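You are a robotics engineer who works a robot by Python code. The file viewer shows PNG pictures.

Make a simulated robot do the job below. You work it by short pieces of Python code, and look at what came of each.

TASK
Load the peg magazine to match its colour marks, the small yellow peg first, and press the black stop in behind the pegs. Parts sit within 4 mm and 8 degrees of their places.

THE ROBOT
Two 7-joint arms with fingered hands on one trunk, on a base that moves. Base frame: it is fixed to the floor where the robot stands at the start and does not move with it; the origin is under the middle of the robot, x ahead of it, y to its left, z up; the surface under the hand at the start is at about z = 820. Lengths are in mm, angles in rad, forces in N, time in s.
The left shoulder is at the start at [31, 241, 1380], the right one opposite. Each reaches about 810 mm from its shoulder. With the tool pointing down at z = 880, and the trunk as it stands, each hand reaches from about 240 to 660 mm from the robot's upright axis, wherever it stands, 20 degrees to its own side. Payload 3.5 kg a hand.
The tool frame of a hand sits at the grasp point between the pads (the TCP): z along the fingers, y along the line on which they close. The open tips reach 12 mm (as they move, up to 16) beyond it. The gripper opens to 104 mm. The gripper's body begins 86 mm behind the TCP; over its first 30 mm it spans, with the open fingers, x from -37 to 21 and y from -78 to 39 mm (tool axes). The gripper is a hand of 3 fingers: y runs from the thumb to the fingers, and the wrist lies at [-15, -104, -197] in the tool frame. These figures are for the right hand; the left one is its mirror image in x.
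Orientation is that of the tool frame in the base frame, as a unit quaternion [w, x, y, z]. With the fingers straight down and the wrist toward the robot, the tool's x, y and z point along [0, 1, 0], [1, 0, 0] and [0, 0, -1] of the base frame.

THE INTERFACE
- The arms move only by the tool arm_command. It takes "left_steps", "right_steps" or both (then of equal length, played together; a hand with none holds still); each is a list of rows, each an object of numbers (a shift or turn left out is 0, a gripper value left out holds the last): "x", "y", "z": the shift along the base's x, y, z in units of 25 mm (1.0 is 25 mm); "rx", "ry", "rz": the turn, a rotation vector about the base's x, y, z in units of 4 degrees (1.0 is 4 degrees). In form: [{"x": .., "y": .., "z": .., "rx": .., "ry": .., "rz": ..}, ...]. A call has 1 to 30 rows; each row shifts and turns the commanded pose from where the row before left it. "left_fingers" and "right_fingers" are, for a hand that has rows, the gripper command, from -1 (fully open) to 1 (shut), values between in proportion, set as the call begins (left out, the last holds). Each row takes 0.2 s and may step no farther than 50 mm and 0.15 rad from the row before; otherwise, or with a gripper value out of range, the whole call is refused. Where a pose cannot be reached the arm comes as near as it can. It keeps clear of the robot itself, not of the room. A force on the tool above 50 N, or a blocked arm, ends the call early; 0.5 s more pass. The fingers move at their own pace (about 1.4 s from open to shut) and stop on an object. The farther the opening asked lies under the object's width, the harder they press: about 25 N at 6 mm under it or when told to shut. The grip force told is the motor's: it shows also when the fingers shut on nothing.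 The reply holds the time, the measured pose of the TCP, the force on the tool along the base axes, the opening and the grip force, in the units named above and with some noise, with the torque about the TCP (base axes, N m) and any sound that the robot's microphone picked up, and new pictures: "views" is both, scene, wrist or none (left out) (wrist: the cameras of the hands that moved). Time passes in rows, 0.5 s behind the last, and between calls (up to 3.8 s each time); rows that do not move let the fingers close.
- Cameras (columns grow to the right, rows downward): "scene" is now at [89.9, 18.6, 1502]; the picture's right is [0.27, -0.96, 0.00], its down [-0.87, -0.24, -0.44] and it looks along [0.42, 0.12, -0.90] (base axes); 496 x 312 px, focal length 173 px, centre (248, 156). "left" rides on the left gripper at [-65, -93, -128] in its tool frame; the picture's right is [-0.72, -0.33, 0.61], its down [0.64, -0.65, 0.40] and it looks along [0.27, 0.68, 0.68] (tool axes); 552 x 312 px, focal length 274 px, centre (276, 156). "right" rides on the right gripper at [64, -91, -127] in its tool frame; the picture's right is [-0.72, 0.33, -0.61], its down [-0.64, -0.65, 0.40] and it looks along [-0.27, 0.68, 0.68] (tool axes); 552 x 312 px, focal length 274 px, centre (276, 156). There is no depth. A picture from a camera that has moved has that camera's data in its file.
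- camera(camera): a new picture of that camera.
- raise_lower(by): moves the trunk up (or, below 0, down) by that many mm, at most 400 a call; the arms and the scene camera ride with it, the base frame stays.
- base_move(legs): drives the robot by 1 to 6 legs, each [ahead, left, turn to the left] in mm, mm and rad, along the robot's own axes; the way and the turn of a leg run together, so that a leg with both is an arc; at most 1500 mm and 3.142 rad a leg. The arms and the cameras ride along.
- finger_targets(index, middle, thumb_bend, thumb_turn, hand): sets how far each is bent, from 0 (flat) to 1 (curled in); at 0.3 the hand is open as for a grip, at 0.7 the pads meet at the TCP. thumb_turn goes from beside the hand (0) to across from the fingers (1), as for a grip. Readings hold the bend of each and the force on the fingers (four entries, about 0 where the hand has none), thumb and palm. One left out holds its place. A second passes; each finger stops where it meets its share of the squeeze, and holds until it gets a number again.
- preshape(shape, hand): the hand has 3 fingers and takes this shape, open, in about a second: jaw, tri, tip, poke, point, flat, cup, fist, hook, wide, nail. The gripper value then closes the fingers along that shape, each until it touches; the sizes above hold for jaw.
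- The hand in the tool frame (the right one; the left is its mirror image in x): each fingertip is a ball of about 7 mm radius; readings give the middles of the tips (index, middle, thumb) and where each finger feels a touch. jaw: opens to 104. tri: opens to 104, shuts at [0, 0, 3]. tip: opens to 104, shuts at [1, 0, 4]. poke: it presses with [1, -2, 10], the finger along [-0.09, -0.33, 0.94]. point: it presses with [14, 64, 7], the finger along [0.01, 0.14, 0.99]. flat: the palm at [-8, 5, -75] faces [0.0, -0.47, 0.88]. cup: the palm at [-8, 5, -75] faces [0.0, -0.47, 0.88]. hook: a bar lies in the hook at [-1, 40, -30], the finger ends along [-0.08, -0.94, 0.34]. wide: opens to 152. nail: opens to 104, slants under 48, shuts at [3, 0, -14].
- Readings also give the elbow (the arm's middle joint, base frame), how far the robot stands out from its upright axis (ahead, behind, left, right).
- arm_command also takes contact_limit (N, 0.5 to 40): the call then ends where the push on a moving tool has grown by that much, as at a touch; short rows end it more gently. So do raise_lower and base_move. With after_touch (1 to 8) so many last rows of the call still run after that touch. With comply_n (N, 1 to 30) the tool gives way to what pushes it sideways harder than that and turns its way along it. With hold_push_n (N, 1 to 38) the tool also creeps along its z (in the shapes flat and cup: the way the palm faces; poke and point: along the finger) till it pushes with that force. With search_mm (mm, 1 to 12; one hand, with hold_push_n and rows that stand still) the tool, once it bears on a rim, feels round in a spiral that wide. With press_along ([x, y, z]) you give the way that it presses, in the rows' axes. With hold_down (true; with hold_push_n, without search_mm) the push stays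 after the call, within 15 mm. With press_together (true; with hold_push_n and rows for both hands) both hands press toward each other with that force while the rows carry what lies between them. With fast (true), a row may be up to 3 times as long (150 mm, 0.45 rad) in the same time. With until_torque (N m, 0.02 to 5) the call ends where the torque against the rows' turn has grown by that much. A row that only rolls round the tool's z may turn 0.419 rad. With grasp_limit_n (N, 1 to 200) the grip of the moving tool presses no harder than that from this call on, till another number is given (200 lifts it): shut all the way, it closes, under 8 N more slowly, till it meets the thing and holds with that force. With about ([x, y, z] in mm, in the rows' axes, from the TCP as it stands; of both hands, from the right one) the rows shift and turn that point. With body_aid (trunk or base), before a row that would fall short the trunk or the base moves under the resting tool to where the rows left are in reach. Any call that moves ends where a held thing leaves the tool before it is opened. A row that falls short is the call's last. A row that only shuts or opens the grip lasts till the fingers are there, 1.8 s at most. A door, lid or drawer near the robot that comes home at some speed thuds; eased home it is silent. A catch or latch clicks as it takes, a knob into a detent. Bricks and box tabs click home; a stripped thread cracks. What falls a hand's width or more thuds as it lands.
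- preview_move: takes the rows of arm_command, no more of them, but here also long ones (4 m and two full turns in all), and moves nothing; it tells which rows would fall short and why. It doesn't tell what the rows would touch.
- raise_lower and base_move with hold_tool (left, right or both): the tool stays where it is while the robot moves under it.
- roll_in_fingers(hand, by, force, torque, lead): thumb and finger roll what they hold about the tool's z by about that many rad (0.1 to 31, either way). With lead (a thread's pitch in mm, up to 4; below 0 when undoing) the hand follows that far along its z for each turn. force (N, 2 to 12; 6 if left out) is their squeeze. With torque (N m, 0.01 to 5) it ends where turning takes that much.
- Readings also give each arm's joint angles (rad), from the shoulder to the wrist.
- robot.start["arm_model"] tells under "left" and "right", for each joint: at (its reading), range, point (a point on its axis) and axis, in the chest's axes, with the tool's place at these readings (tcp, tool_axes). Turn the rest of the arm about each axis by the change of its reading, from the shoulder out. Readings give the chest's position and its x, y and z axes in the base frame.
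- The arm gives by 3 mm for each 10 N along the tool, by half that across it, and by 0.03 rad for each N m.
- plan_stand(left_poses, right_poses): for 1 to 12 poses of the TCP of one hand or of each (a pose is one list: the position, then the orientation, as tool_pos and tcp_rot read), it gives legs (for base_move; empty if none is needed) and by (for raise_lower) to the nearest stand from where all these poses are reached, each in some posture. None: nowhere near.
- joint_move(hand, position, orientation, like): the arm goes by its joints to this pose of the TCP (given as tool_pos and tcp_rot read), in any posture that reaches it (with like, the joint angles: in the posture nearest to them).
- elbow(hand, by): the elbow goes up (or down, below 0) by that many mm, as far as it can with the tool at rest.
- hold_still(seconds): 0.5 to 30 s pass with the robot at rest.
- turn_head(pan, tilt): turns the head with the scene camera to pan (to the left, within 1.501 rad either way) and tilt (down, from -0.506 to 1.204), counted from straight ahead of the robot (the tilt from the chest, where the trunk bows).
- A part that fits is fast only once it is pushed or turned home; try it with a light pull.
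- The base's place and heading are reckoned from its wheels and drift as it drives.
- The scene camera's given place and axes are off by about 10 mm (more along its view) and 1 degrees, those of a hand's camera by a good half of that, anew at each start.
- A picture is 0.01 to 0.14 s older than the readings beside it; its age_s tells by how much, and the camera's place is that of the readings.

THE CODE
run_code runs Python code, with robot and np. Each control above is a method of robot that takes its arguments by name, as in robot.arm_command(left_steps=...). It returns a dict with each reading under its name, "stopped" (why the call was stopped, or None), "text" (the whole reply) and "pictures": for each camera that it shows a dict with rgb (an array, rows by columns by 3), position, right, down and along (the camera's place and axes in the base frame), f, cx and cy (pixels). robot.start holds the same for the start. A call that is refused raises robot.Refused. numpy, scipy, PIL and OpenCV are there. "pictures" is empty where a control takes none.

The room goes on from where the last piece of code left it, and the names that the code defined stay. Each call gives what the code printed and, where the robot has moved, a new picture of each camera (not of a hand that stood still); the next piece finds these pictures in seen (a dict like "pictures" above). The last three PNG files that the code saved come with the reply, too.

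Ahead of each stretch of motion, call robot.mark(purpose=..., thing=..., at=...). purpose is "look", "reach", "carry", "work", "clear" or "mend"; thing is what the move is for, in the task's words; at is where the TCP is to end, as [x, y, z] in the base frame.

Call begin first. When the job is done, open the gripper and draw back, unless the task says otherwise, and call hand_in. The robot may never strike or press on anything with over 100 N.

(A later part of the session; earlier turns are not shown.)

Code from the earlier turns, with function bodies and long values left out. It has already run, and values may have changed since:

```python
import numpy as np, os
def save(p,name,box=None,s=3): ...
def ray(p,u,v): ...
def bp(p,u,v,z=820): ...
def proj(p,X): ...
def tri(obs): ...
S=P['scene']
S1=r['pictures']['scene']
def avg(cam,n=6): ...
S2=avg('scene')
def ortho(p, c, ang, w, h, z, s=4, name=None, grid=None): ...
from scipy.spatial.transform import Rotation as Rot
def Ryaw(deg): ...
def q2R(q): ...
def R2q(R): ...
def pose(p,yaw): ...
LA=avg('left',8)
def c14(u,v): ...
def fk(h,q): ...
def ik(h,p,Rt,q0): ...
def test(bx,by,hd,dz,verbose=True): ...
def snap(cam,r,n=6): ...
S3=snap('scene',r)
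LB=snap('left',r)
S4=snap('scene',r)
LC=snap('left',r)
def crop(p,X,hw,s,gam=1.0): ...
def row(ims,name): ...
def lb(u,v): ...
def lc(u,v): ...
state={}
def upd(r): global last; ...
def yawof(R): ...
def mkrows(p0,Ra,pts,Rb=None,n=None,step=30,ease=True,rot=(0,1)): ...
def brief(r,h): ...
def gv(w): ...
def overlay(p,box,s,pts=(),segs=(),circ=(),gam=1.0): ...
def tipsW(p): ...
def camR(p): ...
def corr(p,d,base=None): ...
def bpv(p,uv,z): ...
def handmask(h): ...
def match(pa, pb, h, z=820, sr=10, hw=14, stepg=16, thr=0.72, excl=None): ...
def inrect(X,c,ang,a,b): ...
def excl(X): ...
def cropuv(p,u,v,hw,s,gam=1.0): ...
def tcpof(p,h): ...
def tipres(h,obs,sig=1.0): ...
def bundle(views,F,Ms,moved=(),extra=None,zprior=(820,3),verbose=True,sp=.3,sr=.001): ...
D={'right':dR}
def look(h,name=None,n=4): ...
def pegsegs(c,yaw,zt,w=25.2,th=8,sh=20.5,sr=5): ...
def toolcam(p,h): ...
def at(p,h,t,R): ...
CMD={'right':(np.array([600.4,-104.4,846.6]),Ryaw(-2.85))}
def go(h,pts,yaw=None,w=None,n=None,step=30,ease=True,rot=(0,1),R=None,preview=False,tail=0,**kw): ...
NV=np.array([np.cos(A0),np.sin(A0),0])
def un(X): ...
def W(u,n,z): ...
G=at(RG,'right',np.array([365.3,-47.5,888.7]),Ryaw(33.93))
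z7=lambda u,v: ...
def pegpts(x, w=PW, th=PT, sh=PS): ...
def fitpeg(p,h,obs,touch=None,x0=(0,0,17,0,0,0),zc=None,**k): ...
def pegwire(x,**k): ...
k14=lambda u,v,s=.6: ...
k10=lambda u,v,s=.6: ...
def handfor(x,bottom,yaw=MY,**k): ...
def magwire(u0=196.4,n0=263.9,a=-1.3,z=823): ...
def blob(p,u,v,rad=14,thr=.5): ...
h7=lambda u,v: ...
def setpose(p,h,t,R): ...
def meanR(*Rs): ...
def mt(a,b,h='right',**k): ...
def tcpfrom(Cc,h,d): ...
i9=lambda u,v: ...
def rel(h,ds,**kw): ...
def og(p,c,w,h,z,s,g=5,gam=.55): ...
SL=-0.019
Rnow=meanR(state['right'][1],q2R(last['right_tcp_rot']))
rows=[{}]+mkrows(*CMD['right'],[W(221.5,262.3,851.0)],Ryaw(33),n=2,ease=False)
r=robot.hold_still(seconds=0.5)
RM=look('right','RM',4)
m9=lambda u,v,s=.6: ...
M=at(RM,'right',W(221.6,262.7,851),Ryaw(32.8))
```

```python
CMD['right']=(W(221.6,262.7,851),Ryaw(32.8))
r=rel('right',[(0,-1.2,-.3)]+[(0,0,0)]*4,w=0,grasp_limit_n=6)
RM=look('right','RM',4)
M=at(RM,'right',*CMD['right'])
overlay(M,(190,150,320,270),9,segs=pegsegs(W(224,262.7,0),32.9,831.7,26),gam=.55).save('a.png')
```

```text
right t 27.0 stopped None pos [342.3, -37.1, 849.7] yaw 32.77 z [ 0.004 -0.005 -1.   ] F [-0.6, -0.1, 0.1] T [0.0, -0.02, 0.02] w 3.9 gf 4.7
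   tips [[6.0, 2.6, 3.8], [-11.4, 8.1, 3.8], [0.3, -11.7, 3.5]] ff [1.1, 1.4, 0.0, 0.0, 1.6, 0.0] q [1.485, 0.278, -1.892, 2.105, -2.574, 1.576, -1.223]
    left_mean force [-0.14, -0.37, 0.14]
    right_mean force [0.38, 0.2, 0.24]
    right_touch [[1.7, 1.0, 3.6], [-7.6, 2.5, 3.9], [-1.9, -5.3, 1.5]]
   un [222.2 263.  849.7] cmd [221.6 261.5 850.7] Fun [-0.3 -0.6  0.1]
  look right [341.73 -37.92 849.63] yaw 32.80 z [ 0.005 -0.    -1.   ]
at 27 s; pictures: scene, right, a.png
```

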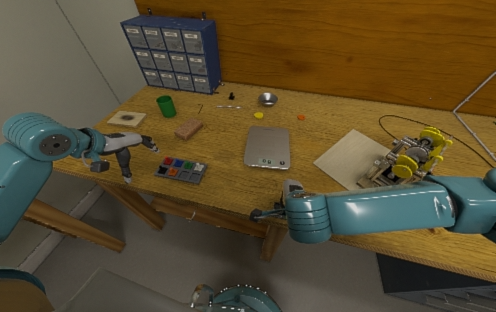

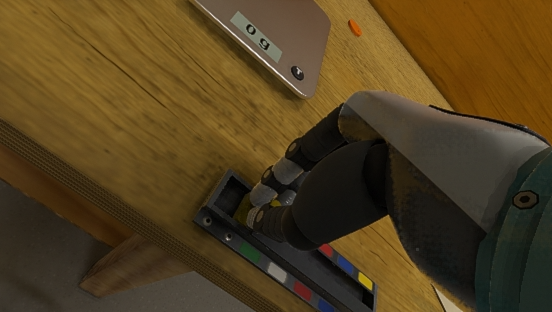

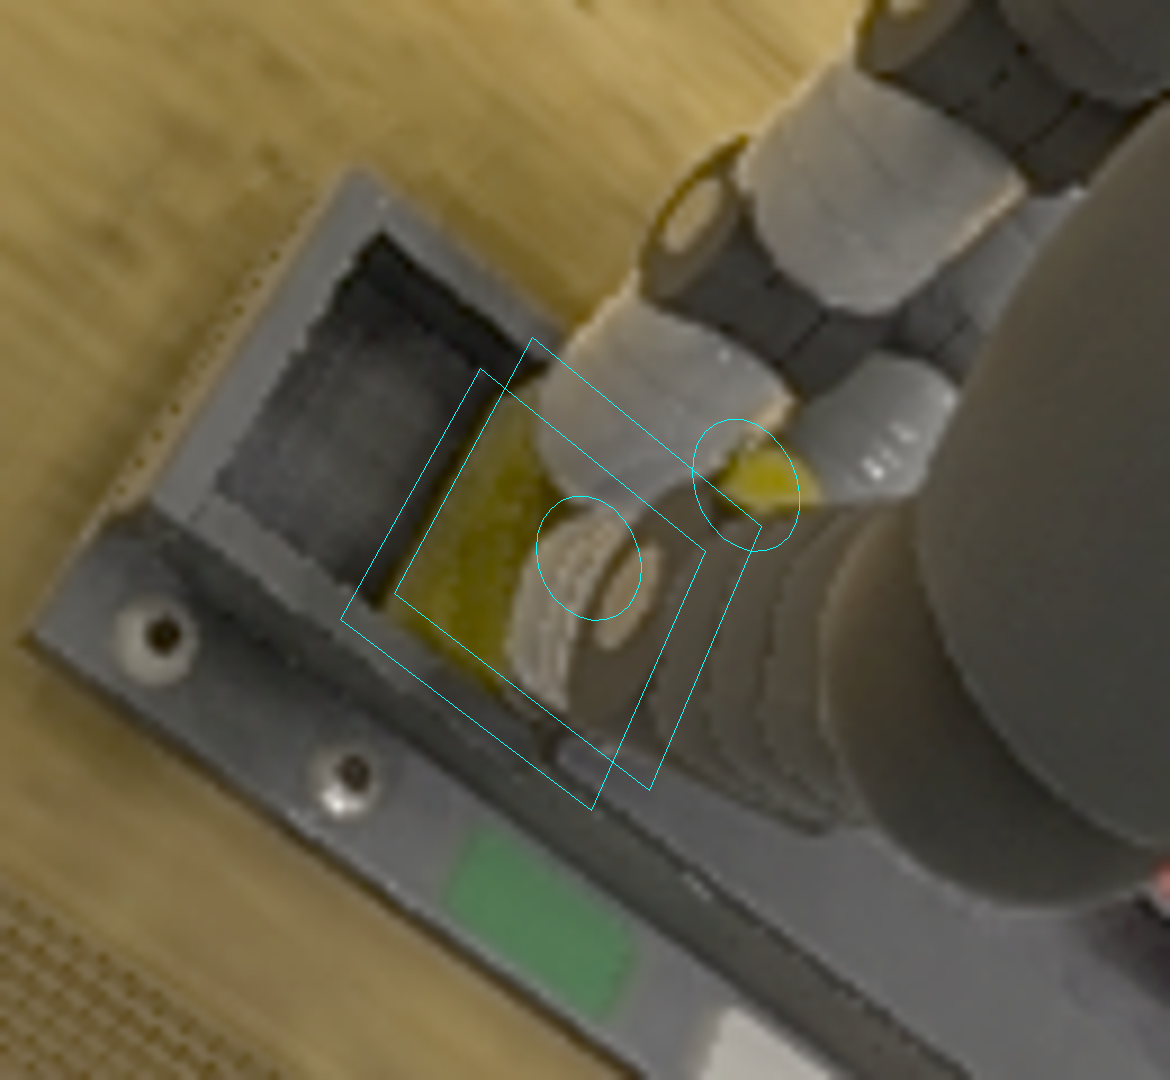

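```python
robot.mark(purpose="work",thing="small yellow peg",at=[float(v) for v in W(339,259.5,850.5).round()])
r=rel('right',[(3,3*SL,0.2)]+[(5,5*SL,0)]*21+[(2,2*SL,0)]*8,contact_limit=5)
RN=look('right','RN',4)
N=at(RN,'right',*CMD['right'])
overlay(N,(120,100,340,290),6,gam=.55).save('a.png')
```

```text
right t 28.2 stopped stopped in row 3 (right hand): the force on the tool changed by as much as was asked; the commanded pose now lies on the row's line, as far along as the tool got pos [343.9, -40.8, 851.2] yaw 32.93 z [ 0.003  0.001 -1.   ] F [0.0, 0.6, -0.1] T [-0.01, -0.01, 0.03] w 0.3 gf 5.7
   tips [[7.0, 1.5, 4.5], [-10.7, 7.3, 3.8], [0.9, -9.3, 2.7]] ff [2.7, 4.3, 0.1, 0.0, 4.2, 0.0] q [1.489, 0.293, -1.894, 2.119, -2.58, 1.569, -1.223]
    right_touch [[1.0, -0.1, 4.3], [-7.6, 4.2, 3.5], [-2.5, -5.2, 3.0]]
   un [226.1 262.3 851.2] cmd [226.1 262.3 851.2] Fun [-0.5  0.3 -0.1]
  look right [343.04 -39.84 850.72] yaw 33.07 z [ 0.004  0.003 -1.   ]
at 28 s; pictures: scene, right, a.png
```

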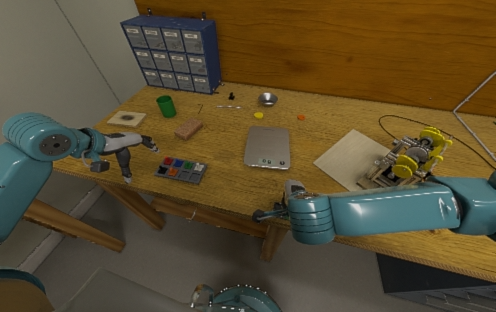

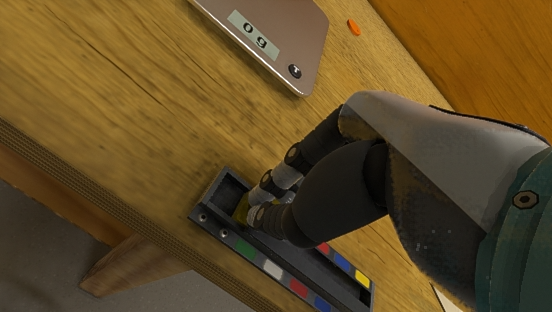

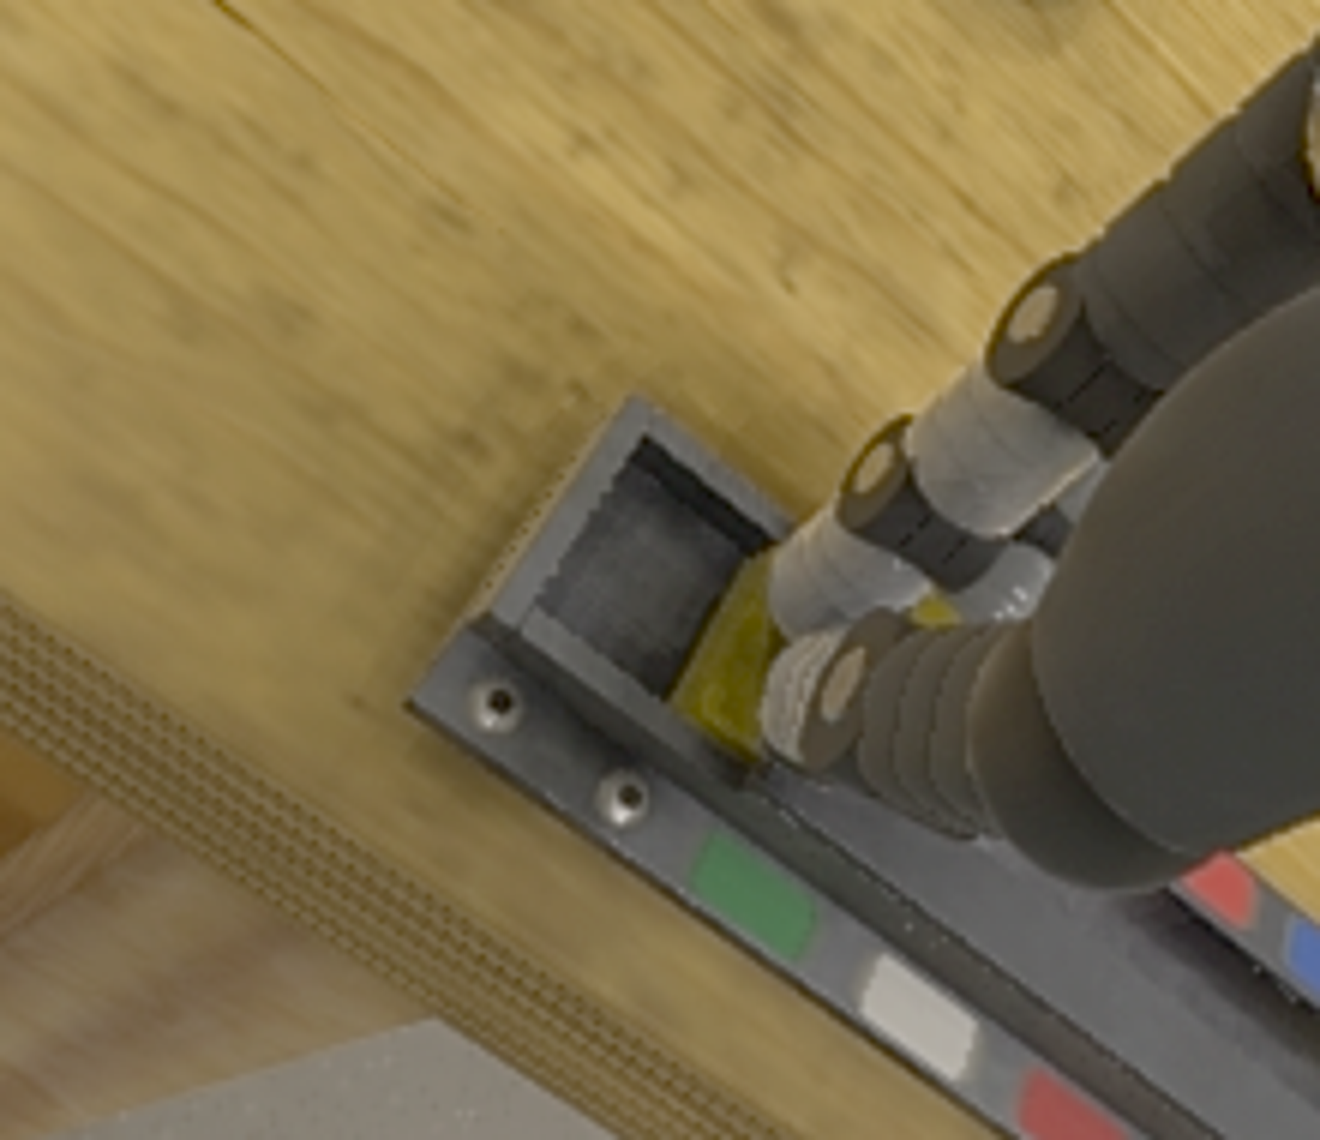

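```python
RN=look('right','RN',10)
N=at(RN,'right',W(225.6,262.3,851),Ryaw(33))
row([overlay(N,(210,170,290,250),10,gam=.5),overlay(N,(210,170,290,250),10,segs=pegsegs(W(228.5,262.7,0),32.9,831.7,26)+magwire(196.4,263.25,-1.1,823.6),gam=.5)],'a.png')
og(G,W(235,263,0),90,60,829,15,gam=.45).save('b.png')
print(r['text'])
```

```text
look right [343.04 -39.84 850.72] yaw 33.07 z [ 0.004  0.003 -1.   ]
t: 28.2
left_tool_pos: [100.1, 318.3, 922.3]
left_tcp_rot: [-0.001, 0.499, 0.867, -0.001]
left_contact_force: [0.9, -0.2, -0.2]
left_ft_torque: [0.0, 0.0, -0.03]
left_grip_width: 103.5
left_grip_force: 0.1
left_shape: jaw
left_bend: [0.3, 0.3, 0.3, 0.97]
left_finger forces: [0.0, 0.0, 0.0, 0.0, 0.0, 0.0]
left_fingertips: [[-6.2, 57.0, 3.1], [11.3, 59.3, 4.1], [0.0, -58.9, 1.8]]
left_joint angles: [-0.258, 0.806, 0.59, 2.334, 0.911, -1.44, 0.223]
left_elbow: [-232.3, 186.2, 997.7]
right_tool_pos: [343.9, -40.8, 851.2]
right_tcp_rot: [0.001, 0.478, 0.879, 0.001]
right_contact_force: [0.0, 0.6, -0.1]
right_ft_torque: [-0.01, -0.01, 0.03]
right_grip_width: 0.3
right_grip_force: 5.7
right_shape: jaw
right_bend: [0.71, 0.7, 0.68, 1.0]
right_finger forces: [2.7, 4.3, 0.1, 0.0, 4.2, 0.0]
right_fingertips: [[7.0, 1.5, 4.5], [-10.7, 7.3, 3.8], [0.9, -9.3, 2.7]]
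right_touch: [[1.0, -0.1, 4.3], [-7.6, 4.2, 3.5], [-2.5, -5.2, 3.0]]
right_joint angles: [1.489, 0.293, -1.894, 2.119, -2.58, 1.569, -1.223]
right_elbow: [447.9, -311.0, 1116.7]
right joints allow a turn about the tool's z of: [4.887, -1.396]
trunk travel left (down, up): [-286.0, 468.0]
robot x, y, heading: [-12.6, -227.9, 0.527]
stands out: [448.0, 240.0, 540.0, 368.0]
chest position: [32.4, -199.8, 1191.9]
chest axes: [[0.8569, 0.4965, -0.1385], [-0.5013, 0.8653, -0.0001], [0.1198, 0.0695, 0.9904]]
head pan, tilt: [0.3, 0.852]
stopped in row 3 (right hand): the force on the tool changed by as much as was asked; the commanded pose now lies on the row's line, as far along as the tool got
at 28 s; pictures: a.png, b.png
```

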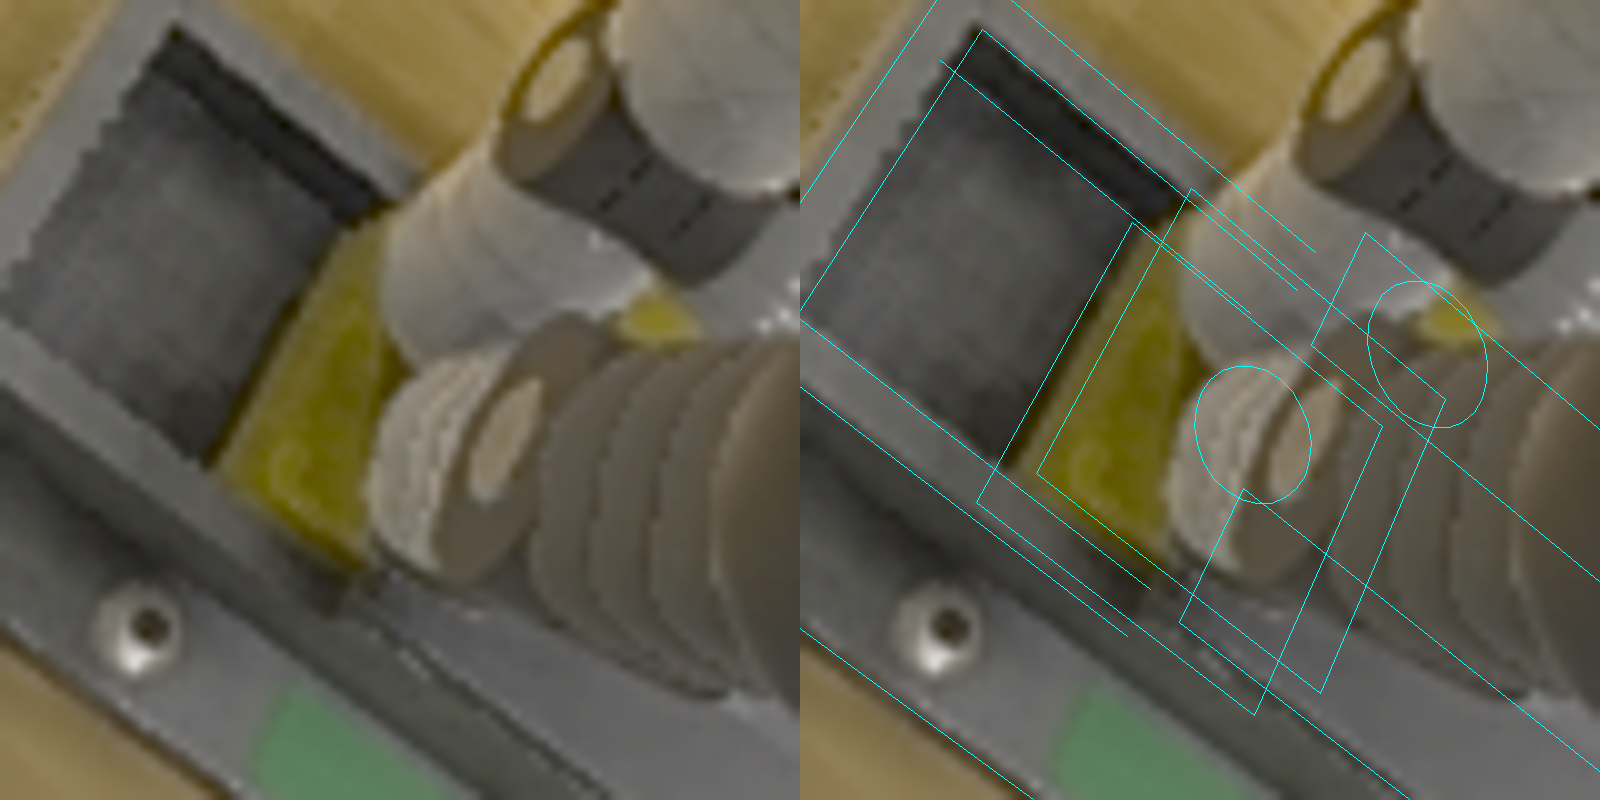

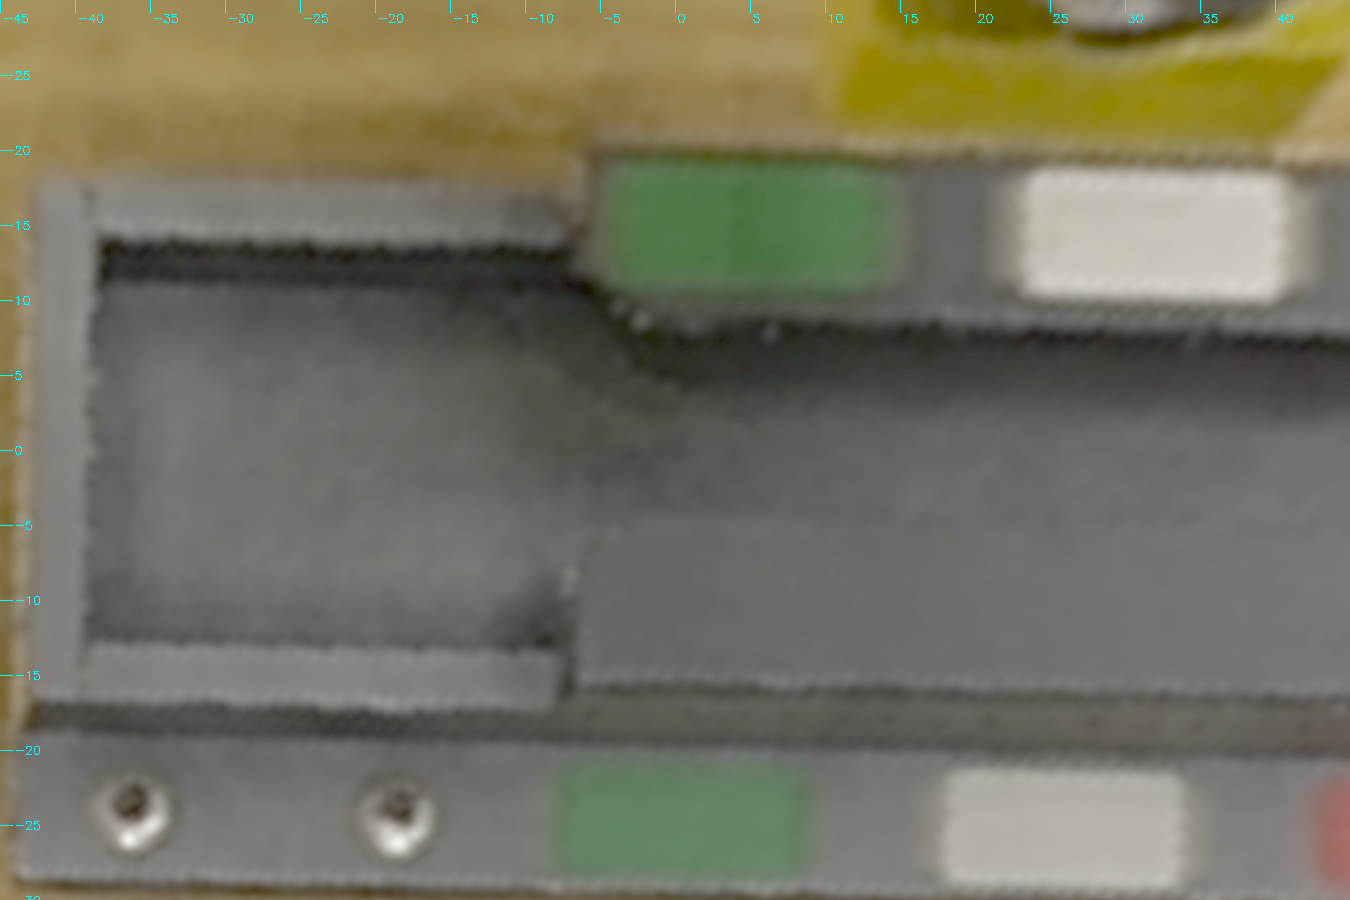

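```python
def lean(h,deg,pivot,axis=None,n=2):
    p,R=CMD[h];axis=NV if axis is None else axis
    Rr=Rot.from_rotvec(axis*np.radians(deg)).as_matrix();p2=pivot+Rr@(p-pivot)
    rows=mkrows(p,R,[p2],Rr@R,n=n,ease=False);CMD[h]=(p2,Rr@R);return rows
def rws(ds):
    return [dict(zip('xyz',map(float,W(*d[:3])/25))) for d in ds]
def play(h,rows,ds=(),**kw):
    if 'w' in kw: kw[h+'_fingers']=gv(kw.pop('w'))
    r=robot.arm_command(**{h+'_steps':rows+rws(ds)},**kw);upd(r);brief(r,h)
    p,R=CMD[h]
    if r['stopped'] is None and 'hold_push_n' not in kw and 'comply_n' not in kw: CMD[h]=(p+(W(*np.sum(ds,0)) if len(ds) else 0),R)
    else: CMD[h]=(state[h][0],R)
    print('   un',un(r[h+'_tool_pos']).round(1),'cmd',un(CMD[h][0]).round(1),'Fun',un(r[h+'_contact_force']).round(1),'mean',un(r[h+'_mean force']).round(1) if h+'_mean force' in r else None)
    return r
CMD['right']=(W(225.6,262.3,851),Ryaw(33))
rows=lean('right',-5,W(229,262.5,828))
r=play('right',rows,[(0,0,-.3)]+[(2,2*SL,0)]*8+[(0,0,0)]*2,contact_limit=6)
RO=look('right','RO',6)
O=at(RO,'right',*CMD['right'])
overlay(O,(180,140,320,270),8,gam=.5).save('a.png')
```

```text
right t 30.9 stopped None pos [350.6, -51.6, 849.4] yaw 32.89 z [ 0.054 -0.068 -0.996] F [0.1, 0.0, 0.5] T [0.0, 0.0, 0.02] w 0.2 gf 4.0
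   tips [[6.4, 1.1, 3.7], [-10.7, 7.3, 3.8], [0.2, -10.9, 2.9]] ff [3.1, 4.3, 0.1, 0.0, 3.4, 0.0] q [1.51, 0.272, -1.916, 2.108, -2.546, 1.627, -1.251]
    left_mean force [0.24, 0.24, 0.21]
    right_mean force [0.09, 0.76, 0.84]
    right_touch [[2.3, -0.6, 3.6], [-7.8, 3.1, 4.6], [-2.0, -4.9, 3.0]]
   un [238.8 261.8 849.4] cmd [239.6 262.  850.3] Fun [0.1 0.1 0.5] mean [-0.6  0.5  0.8]
  look right [351.35 -51.13 849.98] yaw 33.02 z [ 0.054 -0.069 -0.996]
at 31 s; pictures: scene, right, a.png
```

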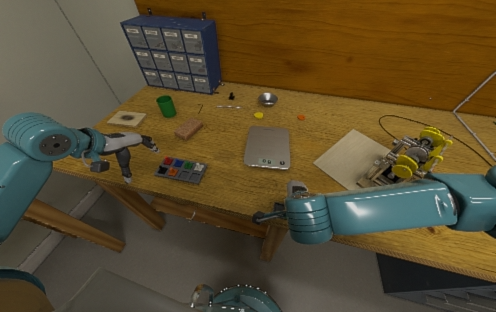

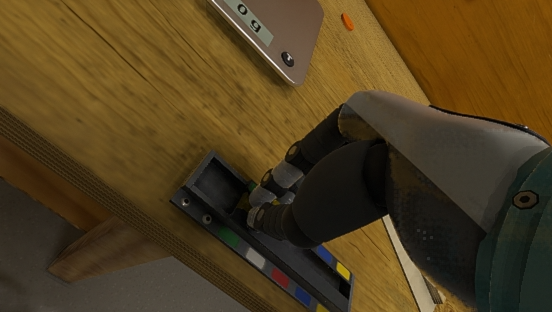

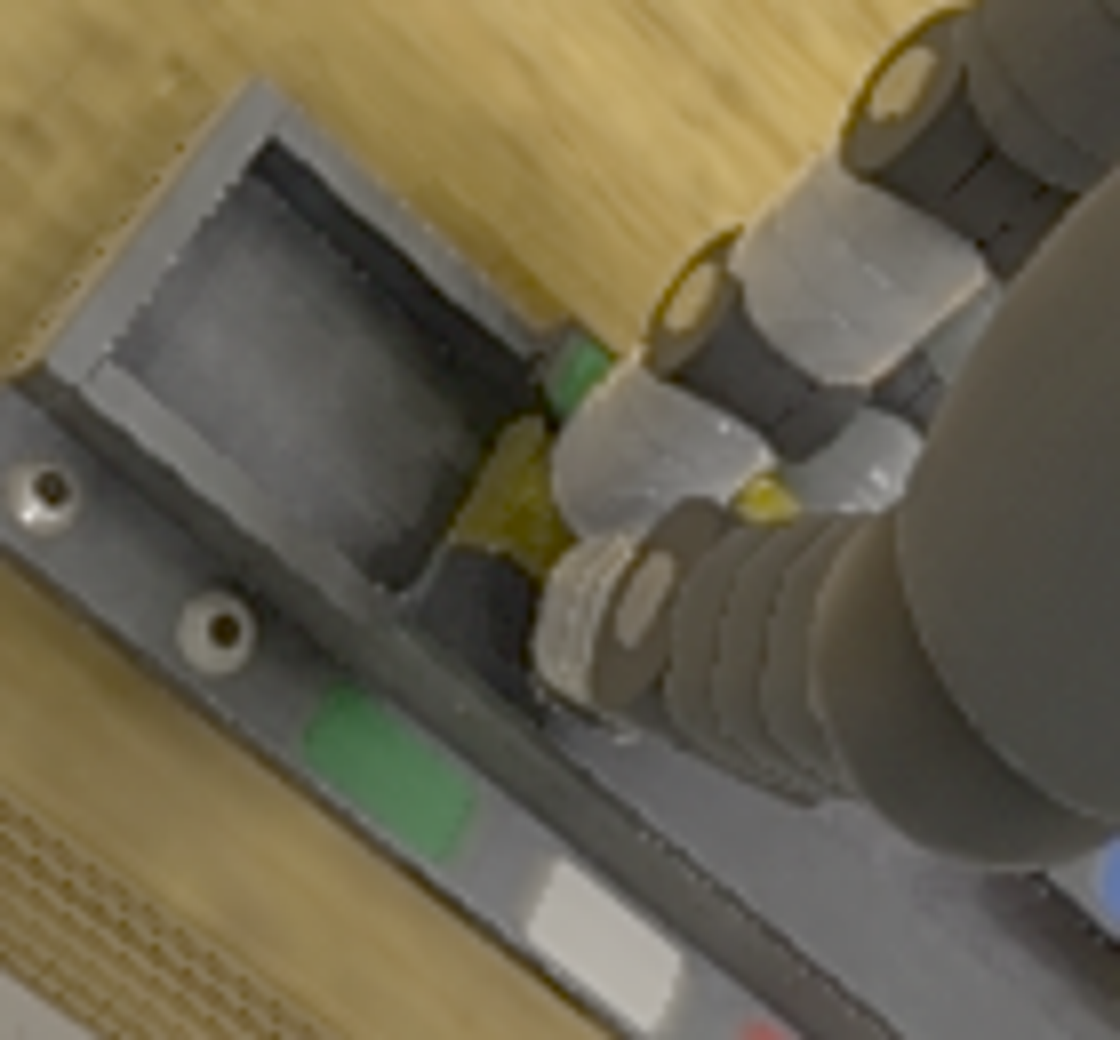

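```python
r=play('right',[],[(5,5*SL+.02,0.015)]*17+[(2,2*SL,0)]*9,contact_limit=5)
RP=look('right','RP',6)
Pp=at(RP,'right',*CMD['right'])
overlay(Pp,(100,60,340,290),5,gam=.5).save('a.png')
```

```text
right t 36.6 stopped stopped in row 26 (right hand): the force on the tool changed by as much as was asked; the commanded pose now lies on the row's line, as far along as the tool got pos [403.1, -135.1, 850.3] yaw 32.99 z [ 0.055 -0.071 -0.996] F [-0.7, 1.6, 0.4] T [0.03, 0.01, -0.05] w 0.2 gf 5.5
   tips [[6.1, 1.0, 1.9], [-10.7, 7.3, 3.8], [0.0, -10.2, 2.9]] ff [3.7, 5.2, 0.1, 0.0, 5.1, 0.0] q [1.573, 0.618, -2.014, 2.297, -2.651, 1.491, -1.321]
    right_touch [[0.9, -0.7, 4.1], [-7.9, 4.2, 3.8], [-2.3, -4.7, 2.6]]
   un [337.4 258.6 850.3] cmd [337.4 258.6 850.3] Fun [-1.7  0.3  0.4] mean None
  look right [ 404.28 -134.15  850.52] yaw 33.02 z [ 0.053 -0.069 -0.996]
at 37 s; pictures: scene, right, a.png
```

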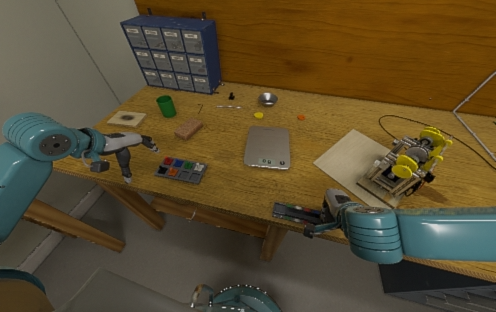

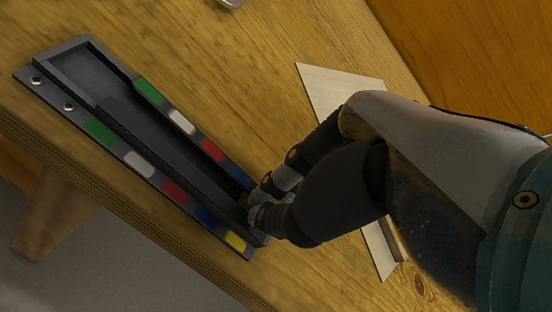

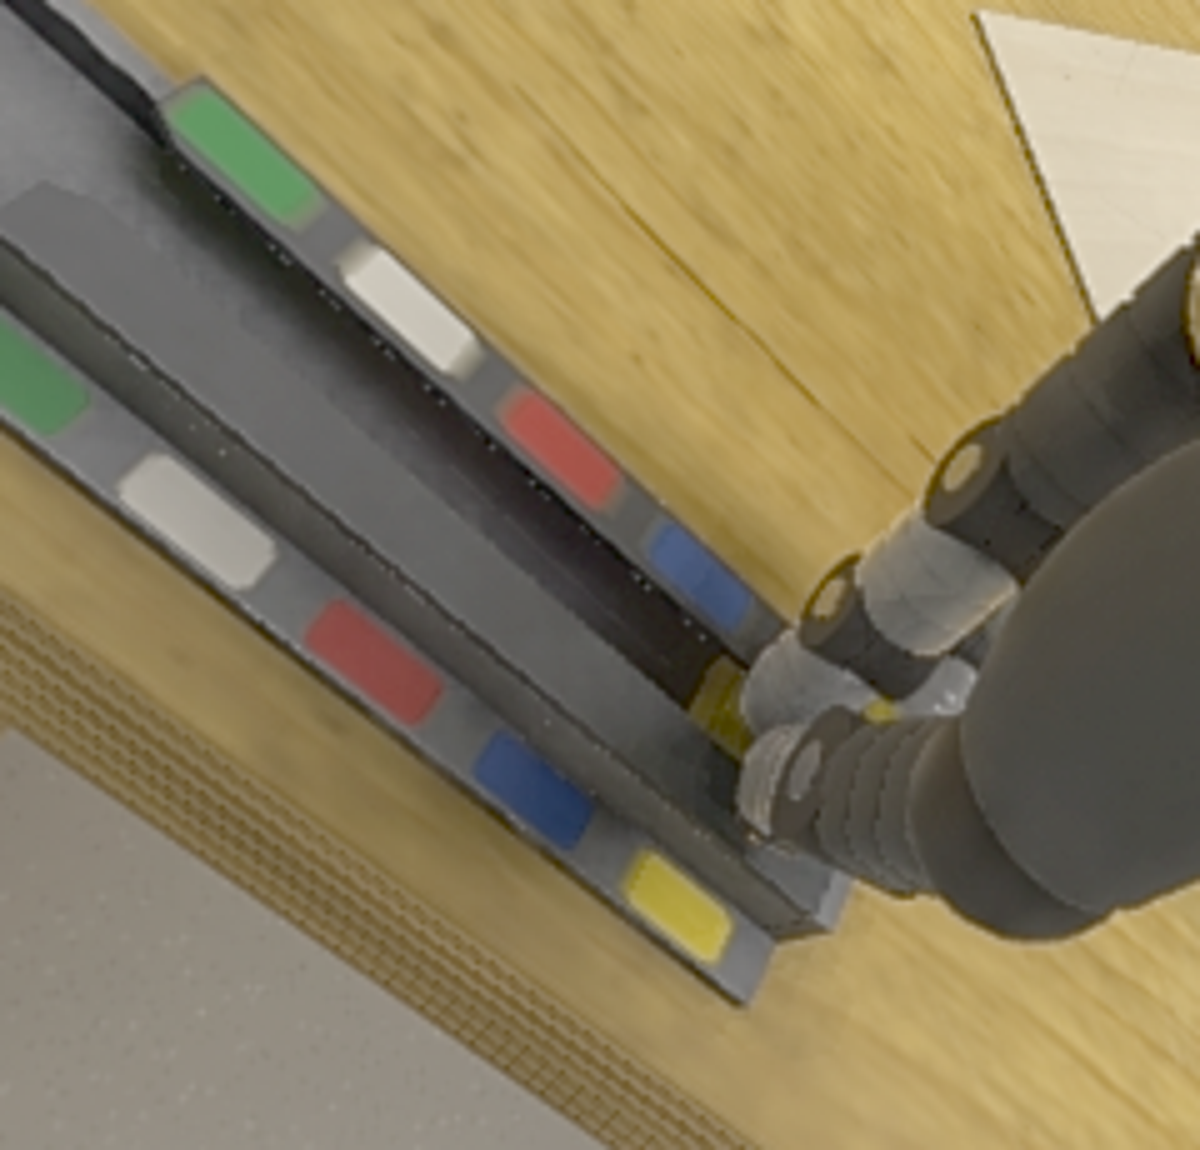

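```python
D['left']=np.zeros(6)
setpose(LB,'left',(tcpof(LB,'left')[0]+LB['tcp'])/2,meanR(tcpof(LB,'left')[1],LB['R']))
setpose(LC,'left',[100.2,318.4,922.5],meanR(tcpof(LC,'left')[1],LC['R']))
print(LB['tcp'],LC['tcp'],yawof(LC['R']),LC['R'][:,2])
cols=dict(red=(293,171),blue=(324,142.5),green=(354,115.5),white=(388,82),orange=(346,168),black=(314,198))
colsB=dict(red=lb(215,627),blue=lb(400,483),green=lb(578,343),white=lb(768,182),orange=lb(558,652),black=lb(380,808))
row([cropuv(LC,*cols[k],12,10,.6) for k in cols],'a.png');row([cropuv(LB,*colsB[k],12,10,.6) for k in cols],'b.png')
overlay(LC,(225,120,285,180),14,gam=.7).save('c.png')
```

```text
[ 100.686  317.682 1110.986] [100.2 318.4 922.5] 30.169015993479164 [-0.002 -0.    -1.   ]
at 37 s; pictures: a.png, b.png, c.png
```

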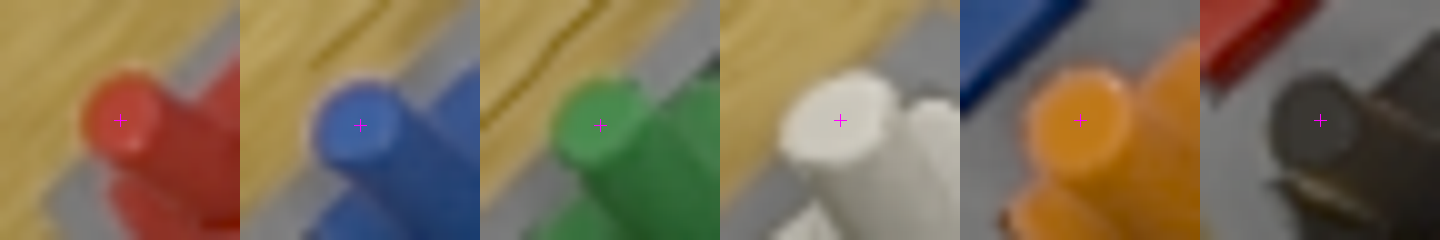

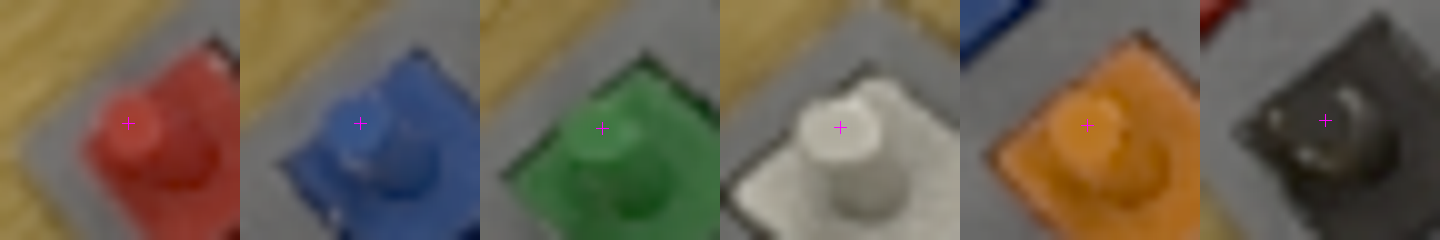

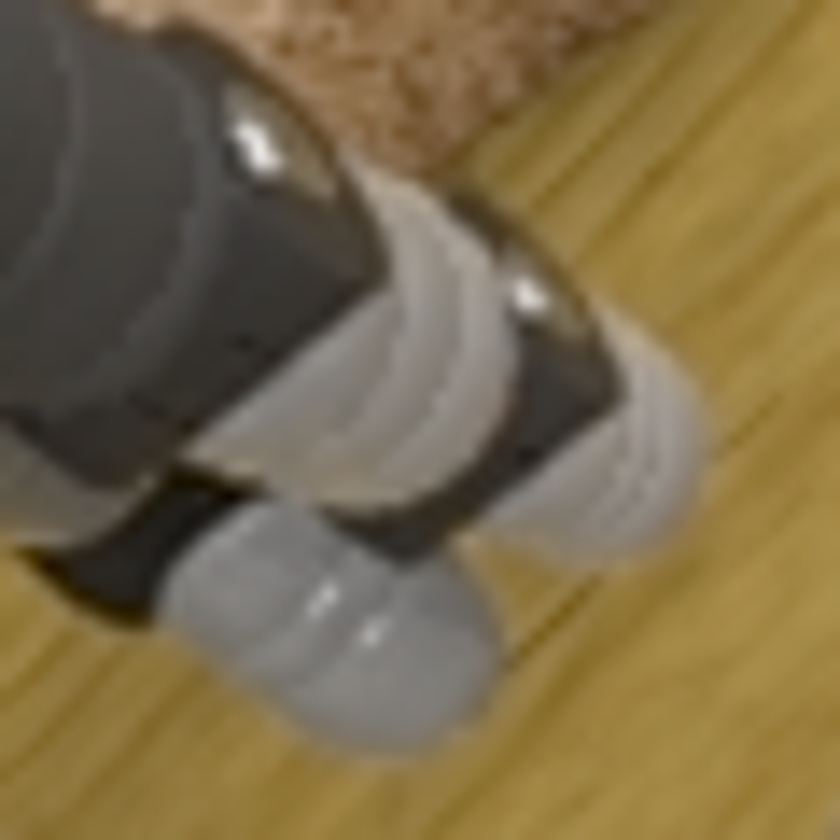

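```python
cols=dict(red=(293.1,170.8),blue=(323.8,142.3),green=(353.9,115.4),white=(387.9,81.8),orange=(346,167.9),black=(313.7,198))
FL={k:[(LB,*colsB[k]),(LC,*cols[k])] for k in cols}
FL['trayR']=[(LB,*lb(722,700)),(LC,*lc(935,385))];FL['trayB']=[(LB,*lb(592,805)),(LC,*lc(697,592))]
obsL=[(LC,0,267.3,152.1),(LC,1,252.6,166.0)]
MsL=[mt(LB,LC,'left',thr=.6),mt(LA,LB,'left',thr=.6),mt(LA,LC,'left',thr=.6)];print([len(m[2]) for m in MsL])
dL,z0,CL,XL=bundle([LA,LB,LC],FL,MsL,moved=('LA',),extra=tipres('left',obsL,1.0),zprior=(819.6,1.5),sp=.6,sr=.0015)
D['left']=dL
for k in cols: print(k,un(XL[k]).round(1))
og(CL['LC'],W(-165,335,0),200,110,833,7,10,.7).save('o1.png')
```

```text
[13, 34, 0]
cost 7.8 158 d [ 0.006 -0.011 -0.   ] [-1.767 -3.218 -2.236] sd [0.004 0.004 0.005 0.975 1.017 3.574] z 819.3 base [ 2.332 -5.61  -0.005]
   red [171.619 368.456 849.72 ] [1.9 2.3 2.6]
   blue [193.808 332.062 851.149] [1.9 2.2 2.5]
   green [214.957 300.186 849.654] [2.  2.2 2.4]
   white [238.238 265.761 850.916] [2.  2.3 2.3]
   orange [160.995 309.769 851.32 ] [1.9 2.2 2.7]
   black [136.713 340.24  854.555] [1.8 2.3 2.7]
   trayR [157.594 290.9   826.282] [2.  2.3 3.1]
   trayB [140.952 313.247 828.263] [1.9 2.3 3.2]
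  extra [ 0.5  0.4 -0.6 -0.5]
red [-209.5  348.3  849.7]
blue [-166.9  346.4  851.1]
green [-128.7  346.1  849.7]
white [-87.1 346.1 850.9]
orange [-166.8  306.7  851.3]
black [-205.6  303.6  854.6]
at 37 s; pictures: o1.png
```

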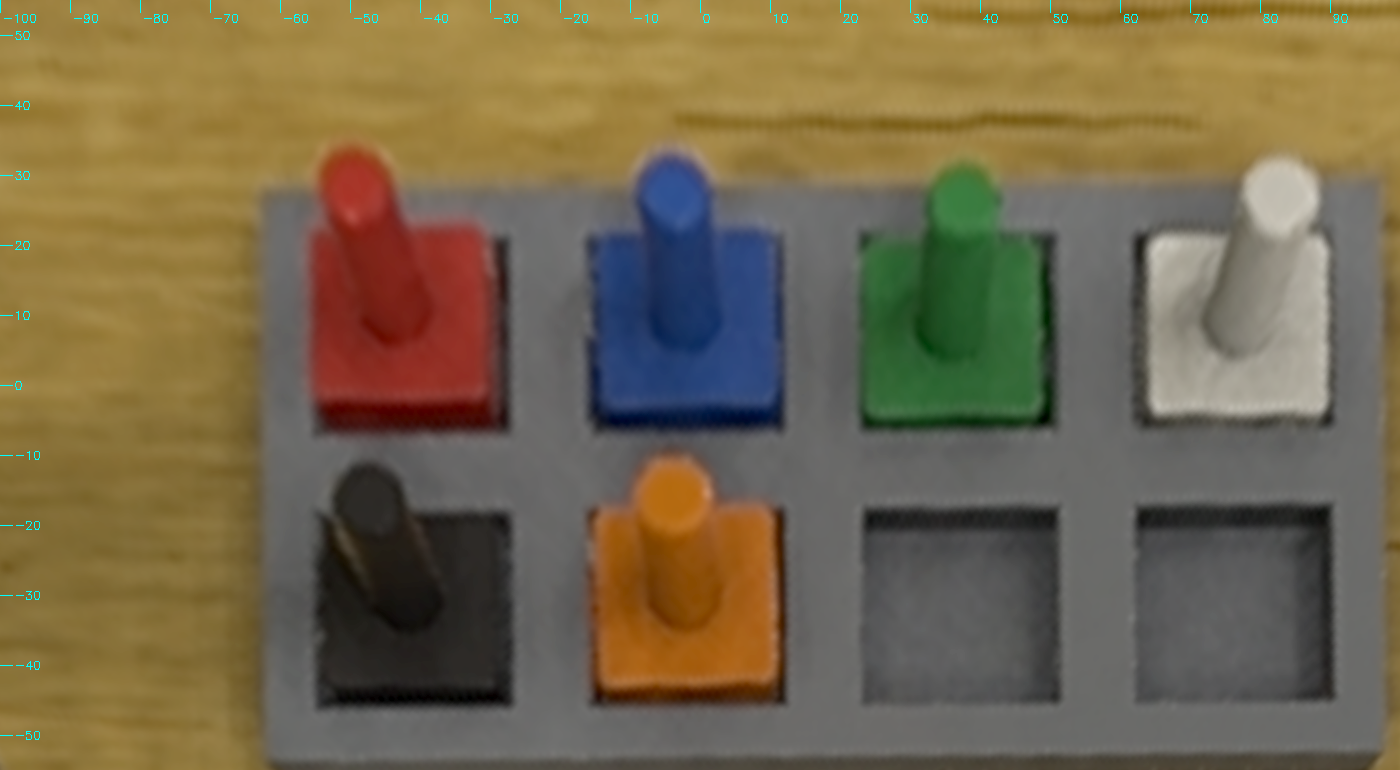

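```python
ims=[]
for n in ('LA','LB','LC'):
    ims.append(og(CL[n],np.array([612,545,0]),90,130,819.6,5,10,.4))
row(ims,'o1.png')
ims=[]
for p in (S,S1,S2,S3,S4):
    ims.append(crop(p,np.array([625,555,835.]),10,14,.5)[0])
row(ims,'a.png')
row([cropuv(LA,276,195,14,20,.4),cropuv(LB,293,60,14,20,.4)],'b.png')
```

```text
at 37 s; pictures: o1.png, a.png, b.png
```

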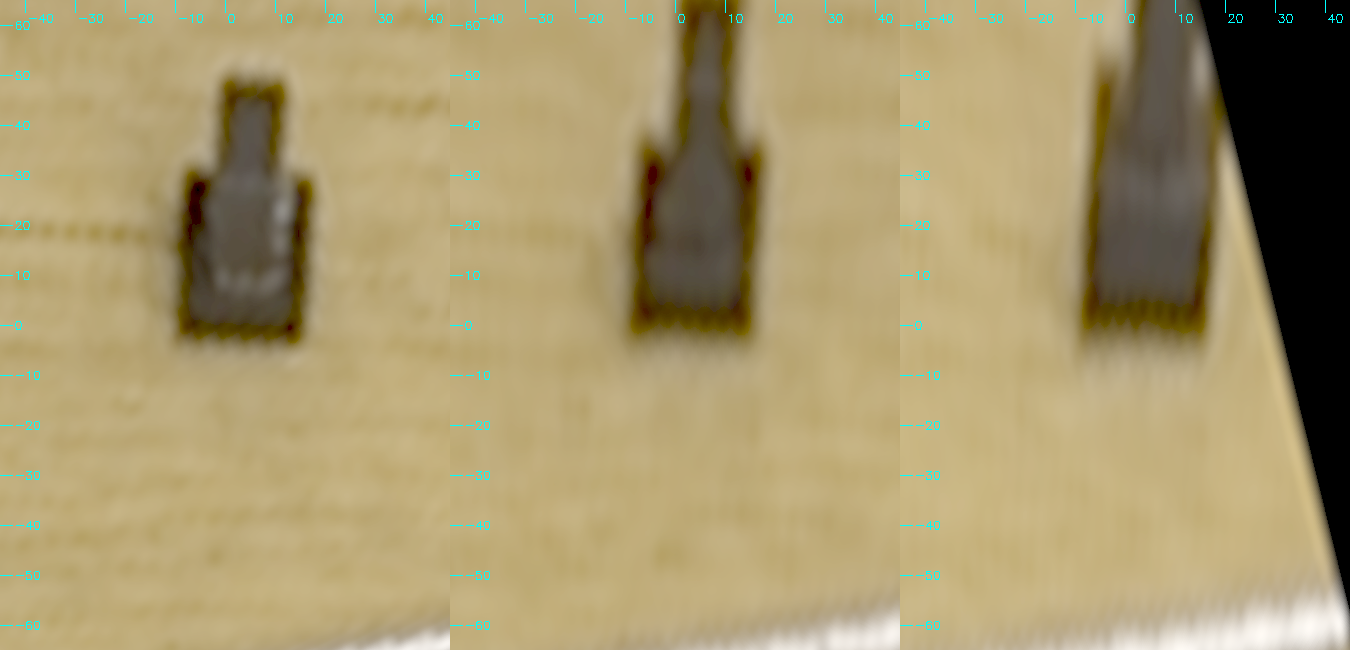

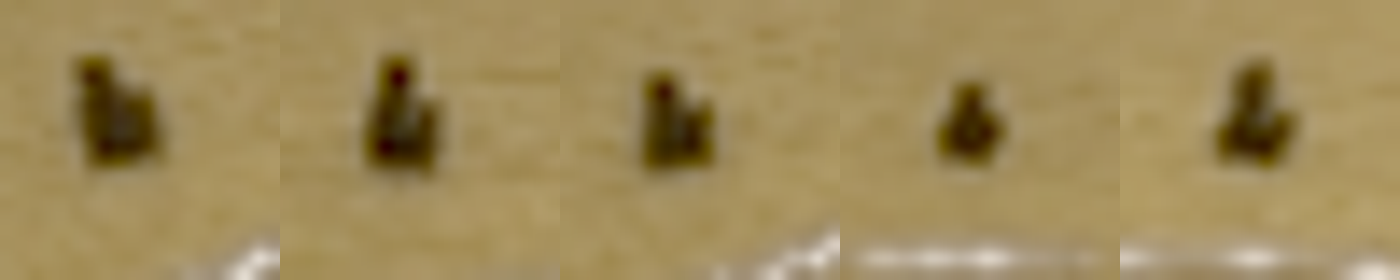

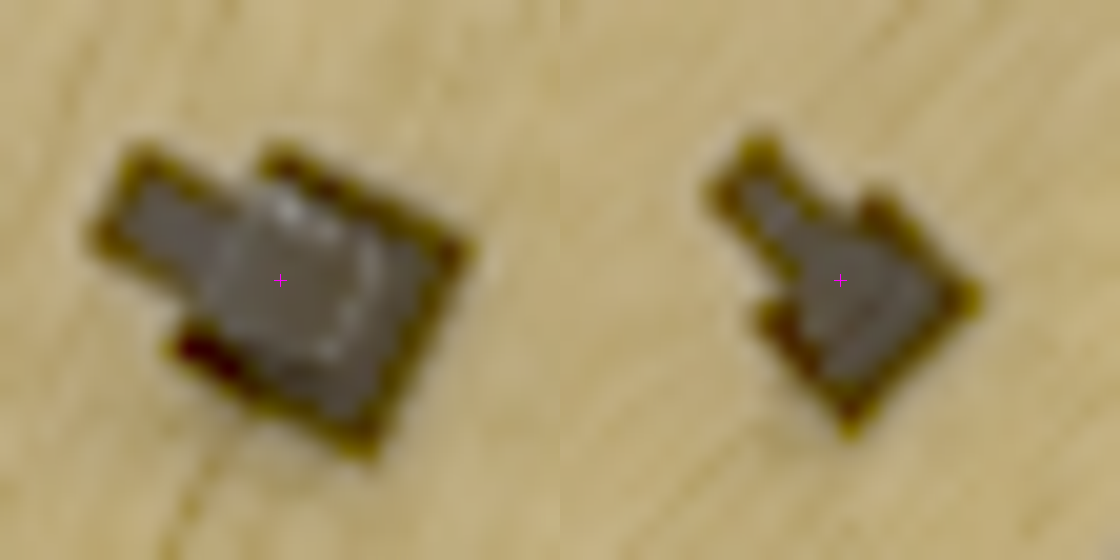

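```python
CMD['left']=(np.array([100.1,318.3,922.4]),Ryaw(30.15))
CMD['right']=(W(337.5,259.3,850.4),meanR(state['right'][1],q2R(last['right_tcp_rot'])))
rpark=W(540,240,935)
rr=[{} for i in range(5)]+mkrows(*CMD['right'],[W(337.5,259.3,868),W(345,259,895),W(440,250,930),rpark],Ryaw(30),n=11,rot=(.15,1))
lh=W(-165,344,880)
ll=mkrows(*CMD['left'],[W(-178,325,905),lh],Ryaw(34.3),n=8)
ll=[{} for i in range(len(rr)-len(ll))]+ll
print(robot.preview_move(left_steps=ll,right_steps=rr)['text'])
robot.mark(purpose="clear",thing="small yellow peg",at=[float(v) for v in rpark.round()])
r=robot.arm_command(right_steps=rr[:8],right_fingers=gv(40));upd(r);brief(r,'right')
```

```text
every row is in reach
left fingertips at the last pose, as now bent (base frame): [[244.0, 357.0, 876.0], [236.0, 372.0, 875.0], [144.0, 296.0, 877.0]]
right fingertips at the last pose, as now bent (base frame): [[499.0, -308.0, 931.0], [512.0, -320.0, 930.0], [492.0, -319.0, 931.0]]
right t 39.7 stopped None pos [407.9, -145.0, 897.2] yaw 32.99 z [ 0.051 -0.069 -0.996] F [-0.1, -0.7, -0.1] T [-0.02, -0.01, 0.0] w 40.8 gf 0.2
   tips [[6.1, 28.3, 2.4], [-10.3, 26.8, 3.4], [0.4, -28.5, 2.9]] ff [0.1, 0.0, 0.1, 0.0, 0.0, 0.1] q [1.677, 0.686, -1.948, 2.393, -2.522, 1.52, -1.372]
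at 40 s; pictures: scene, right
```

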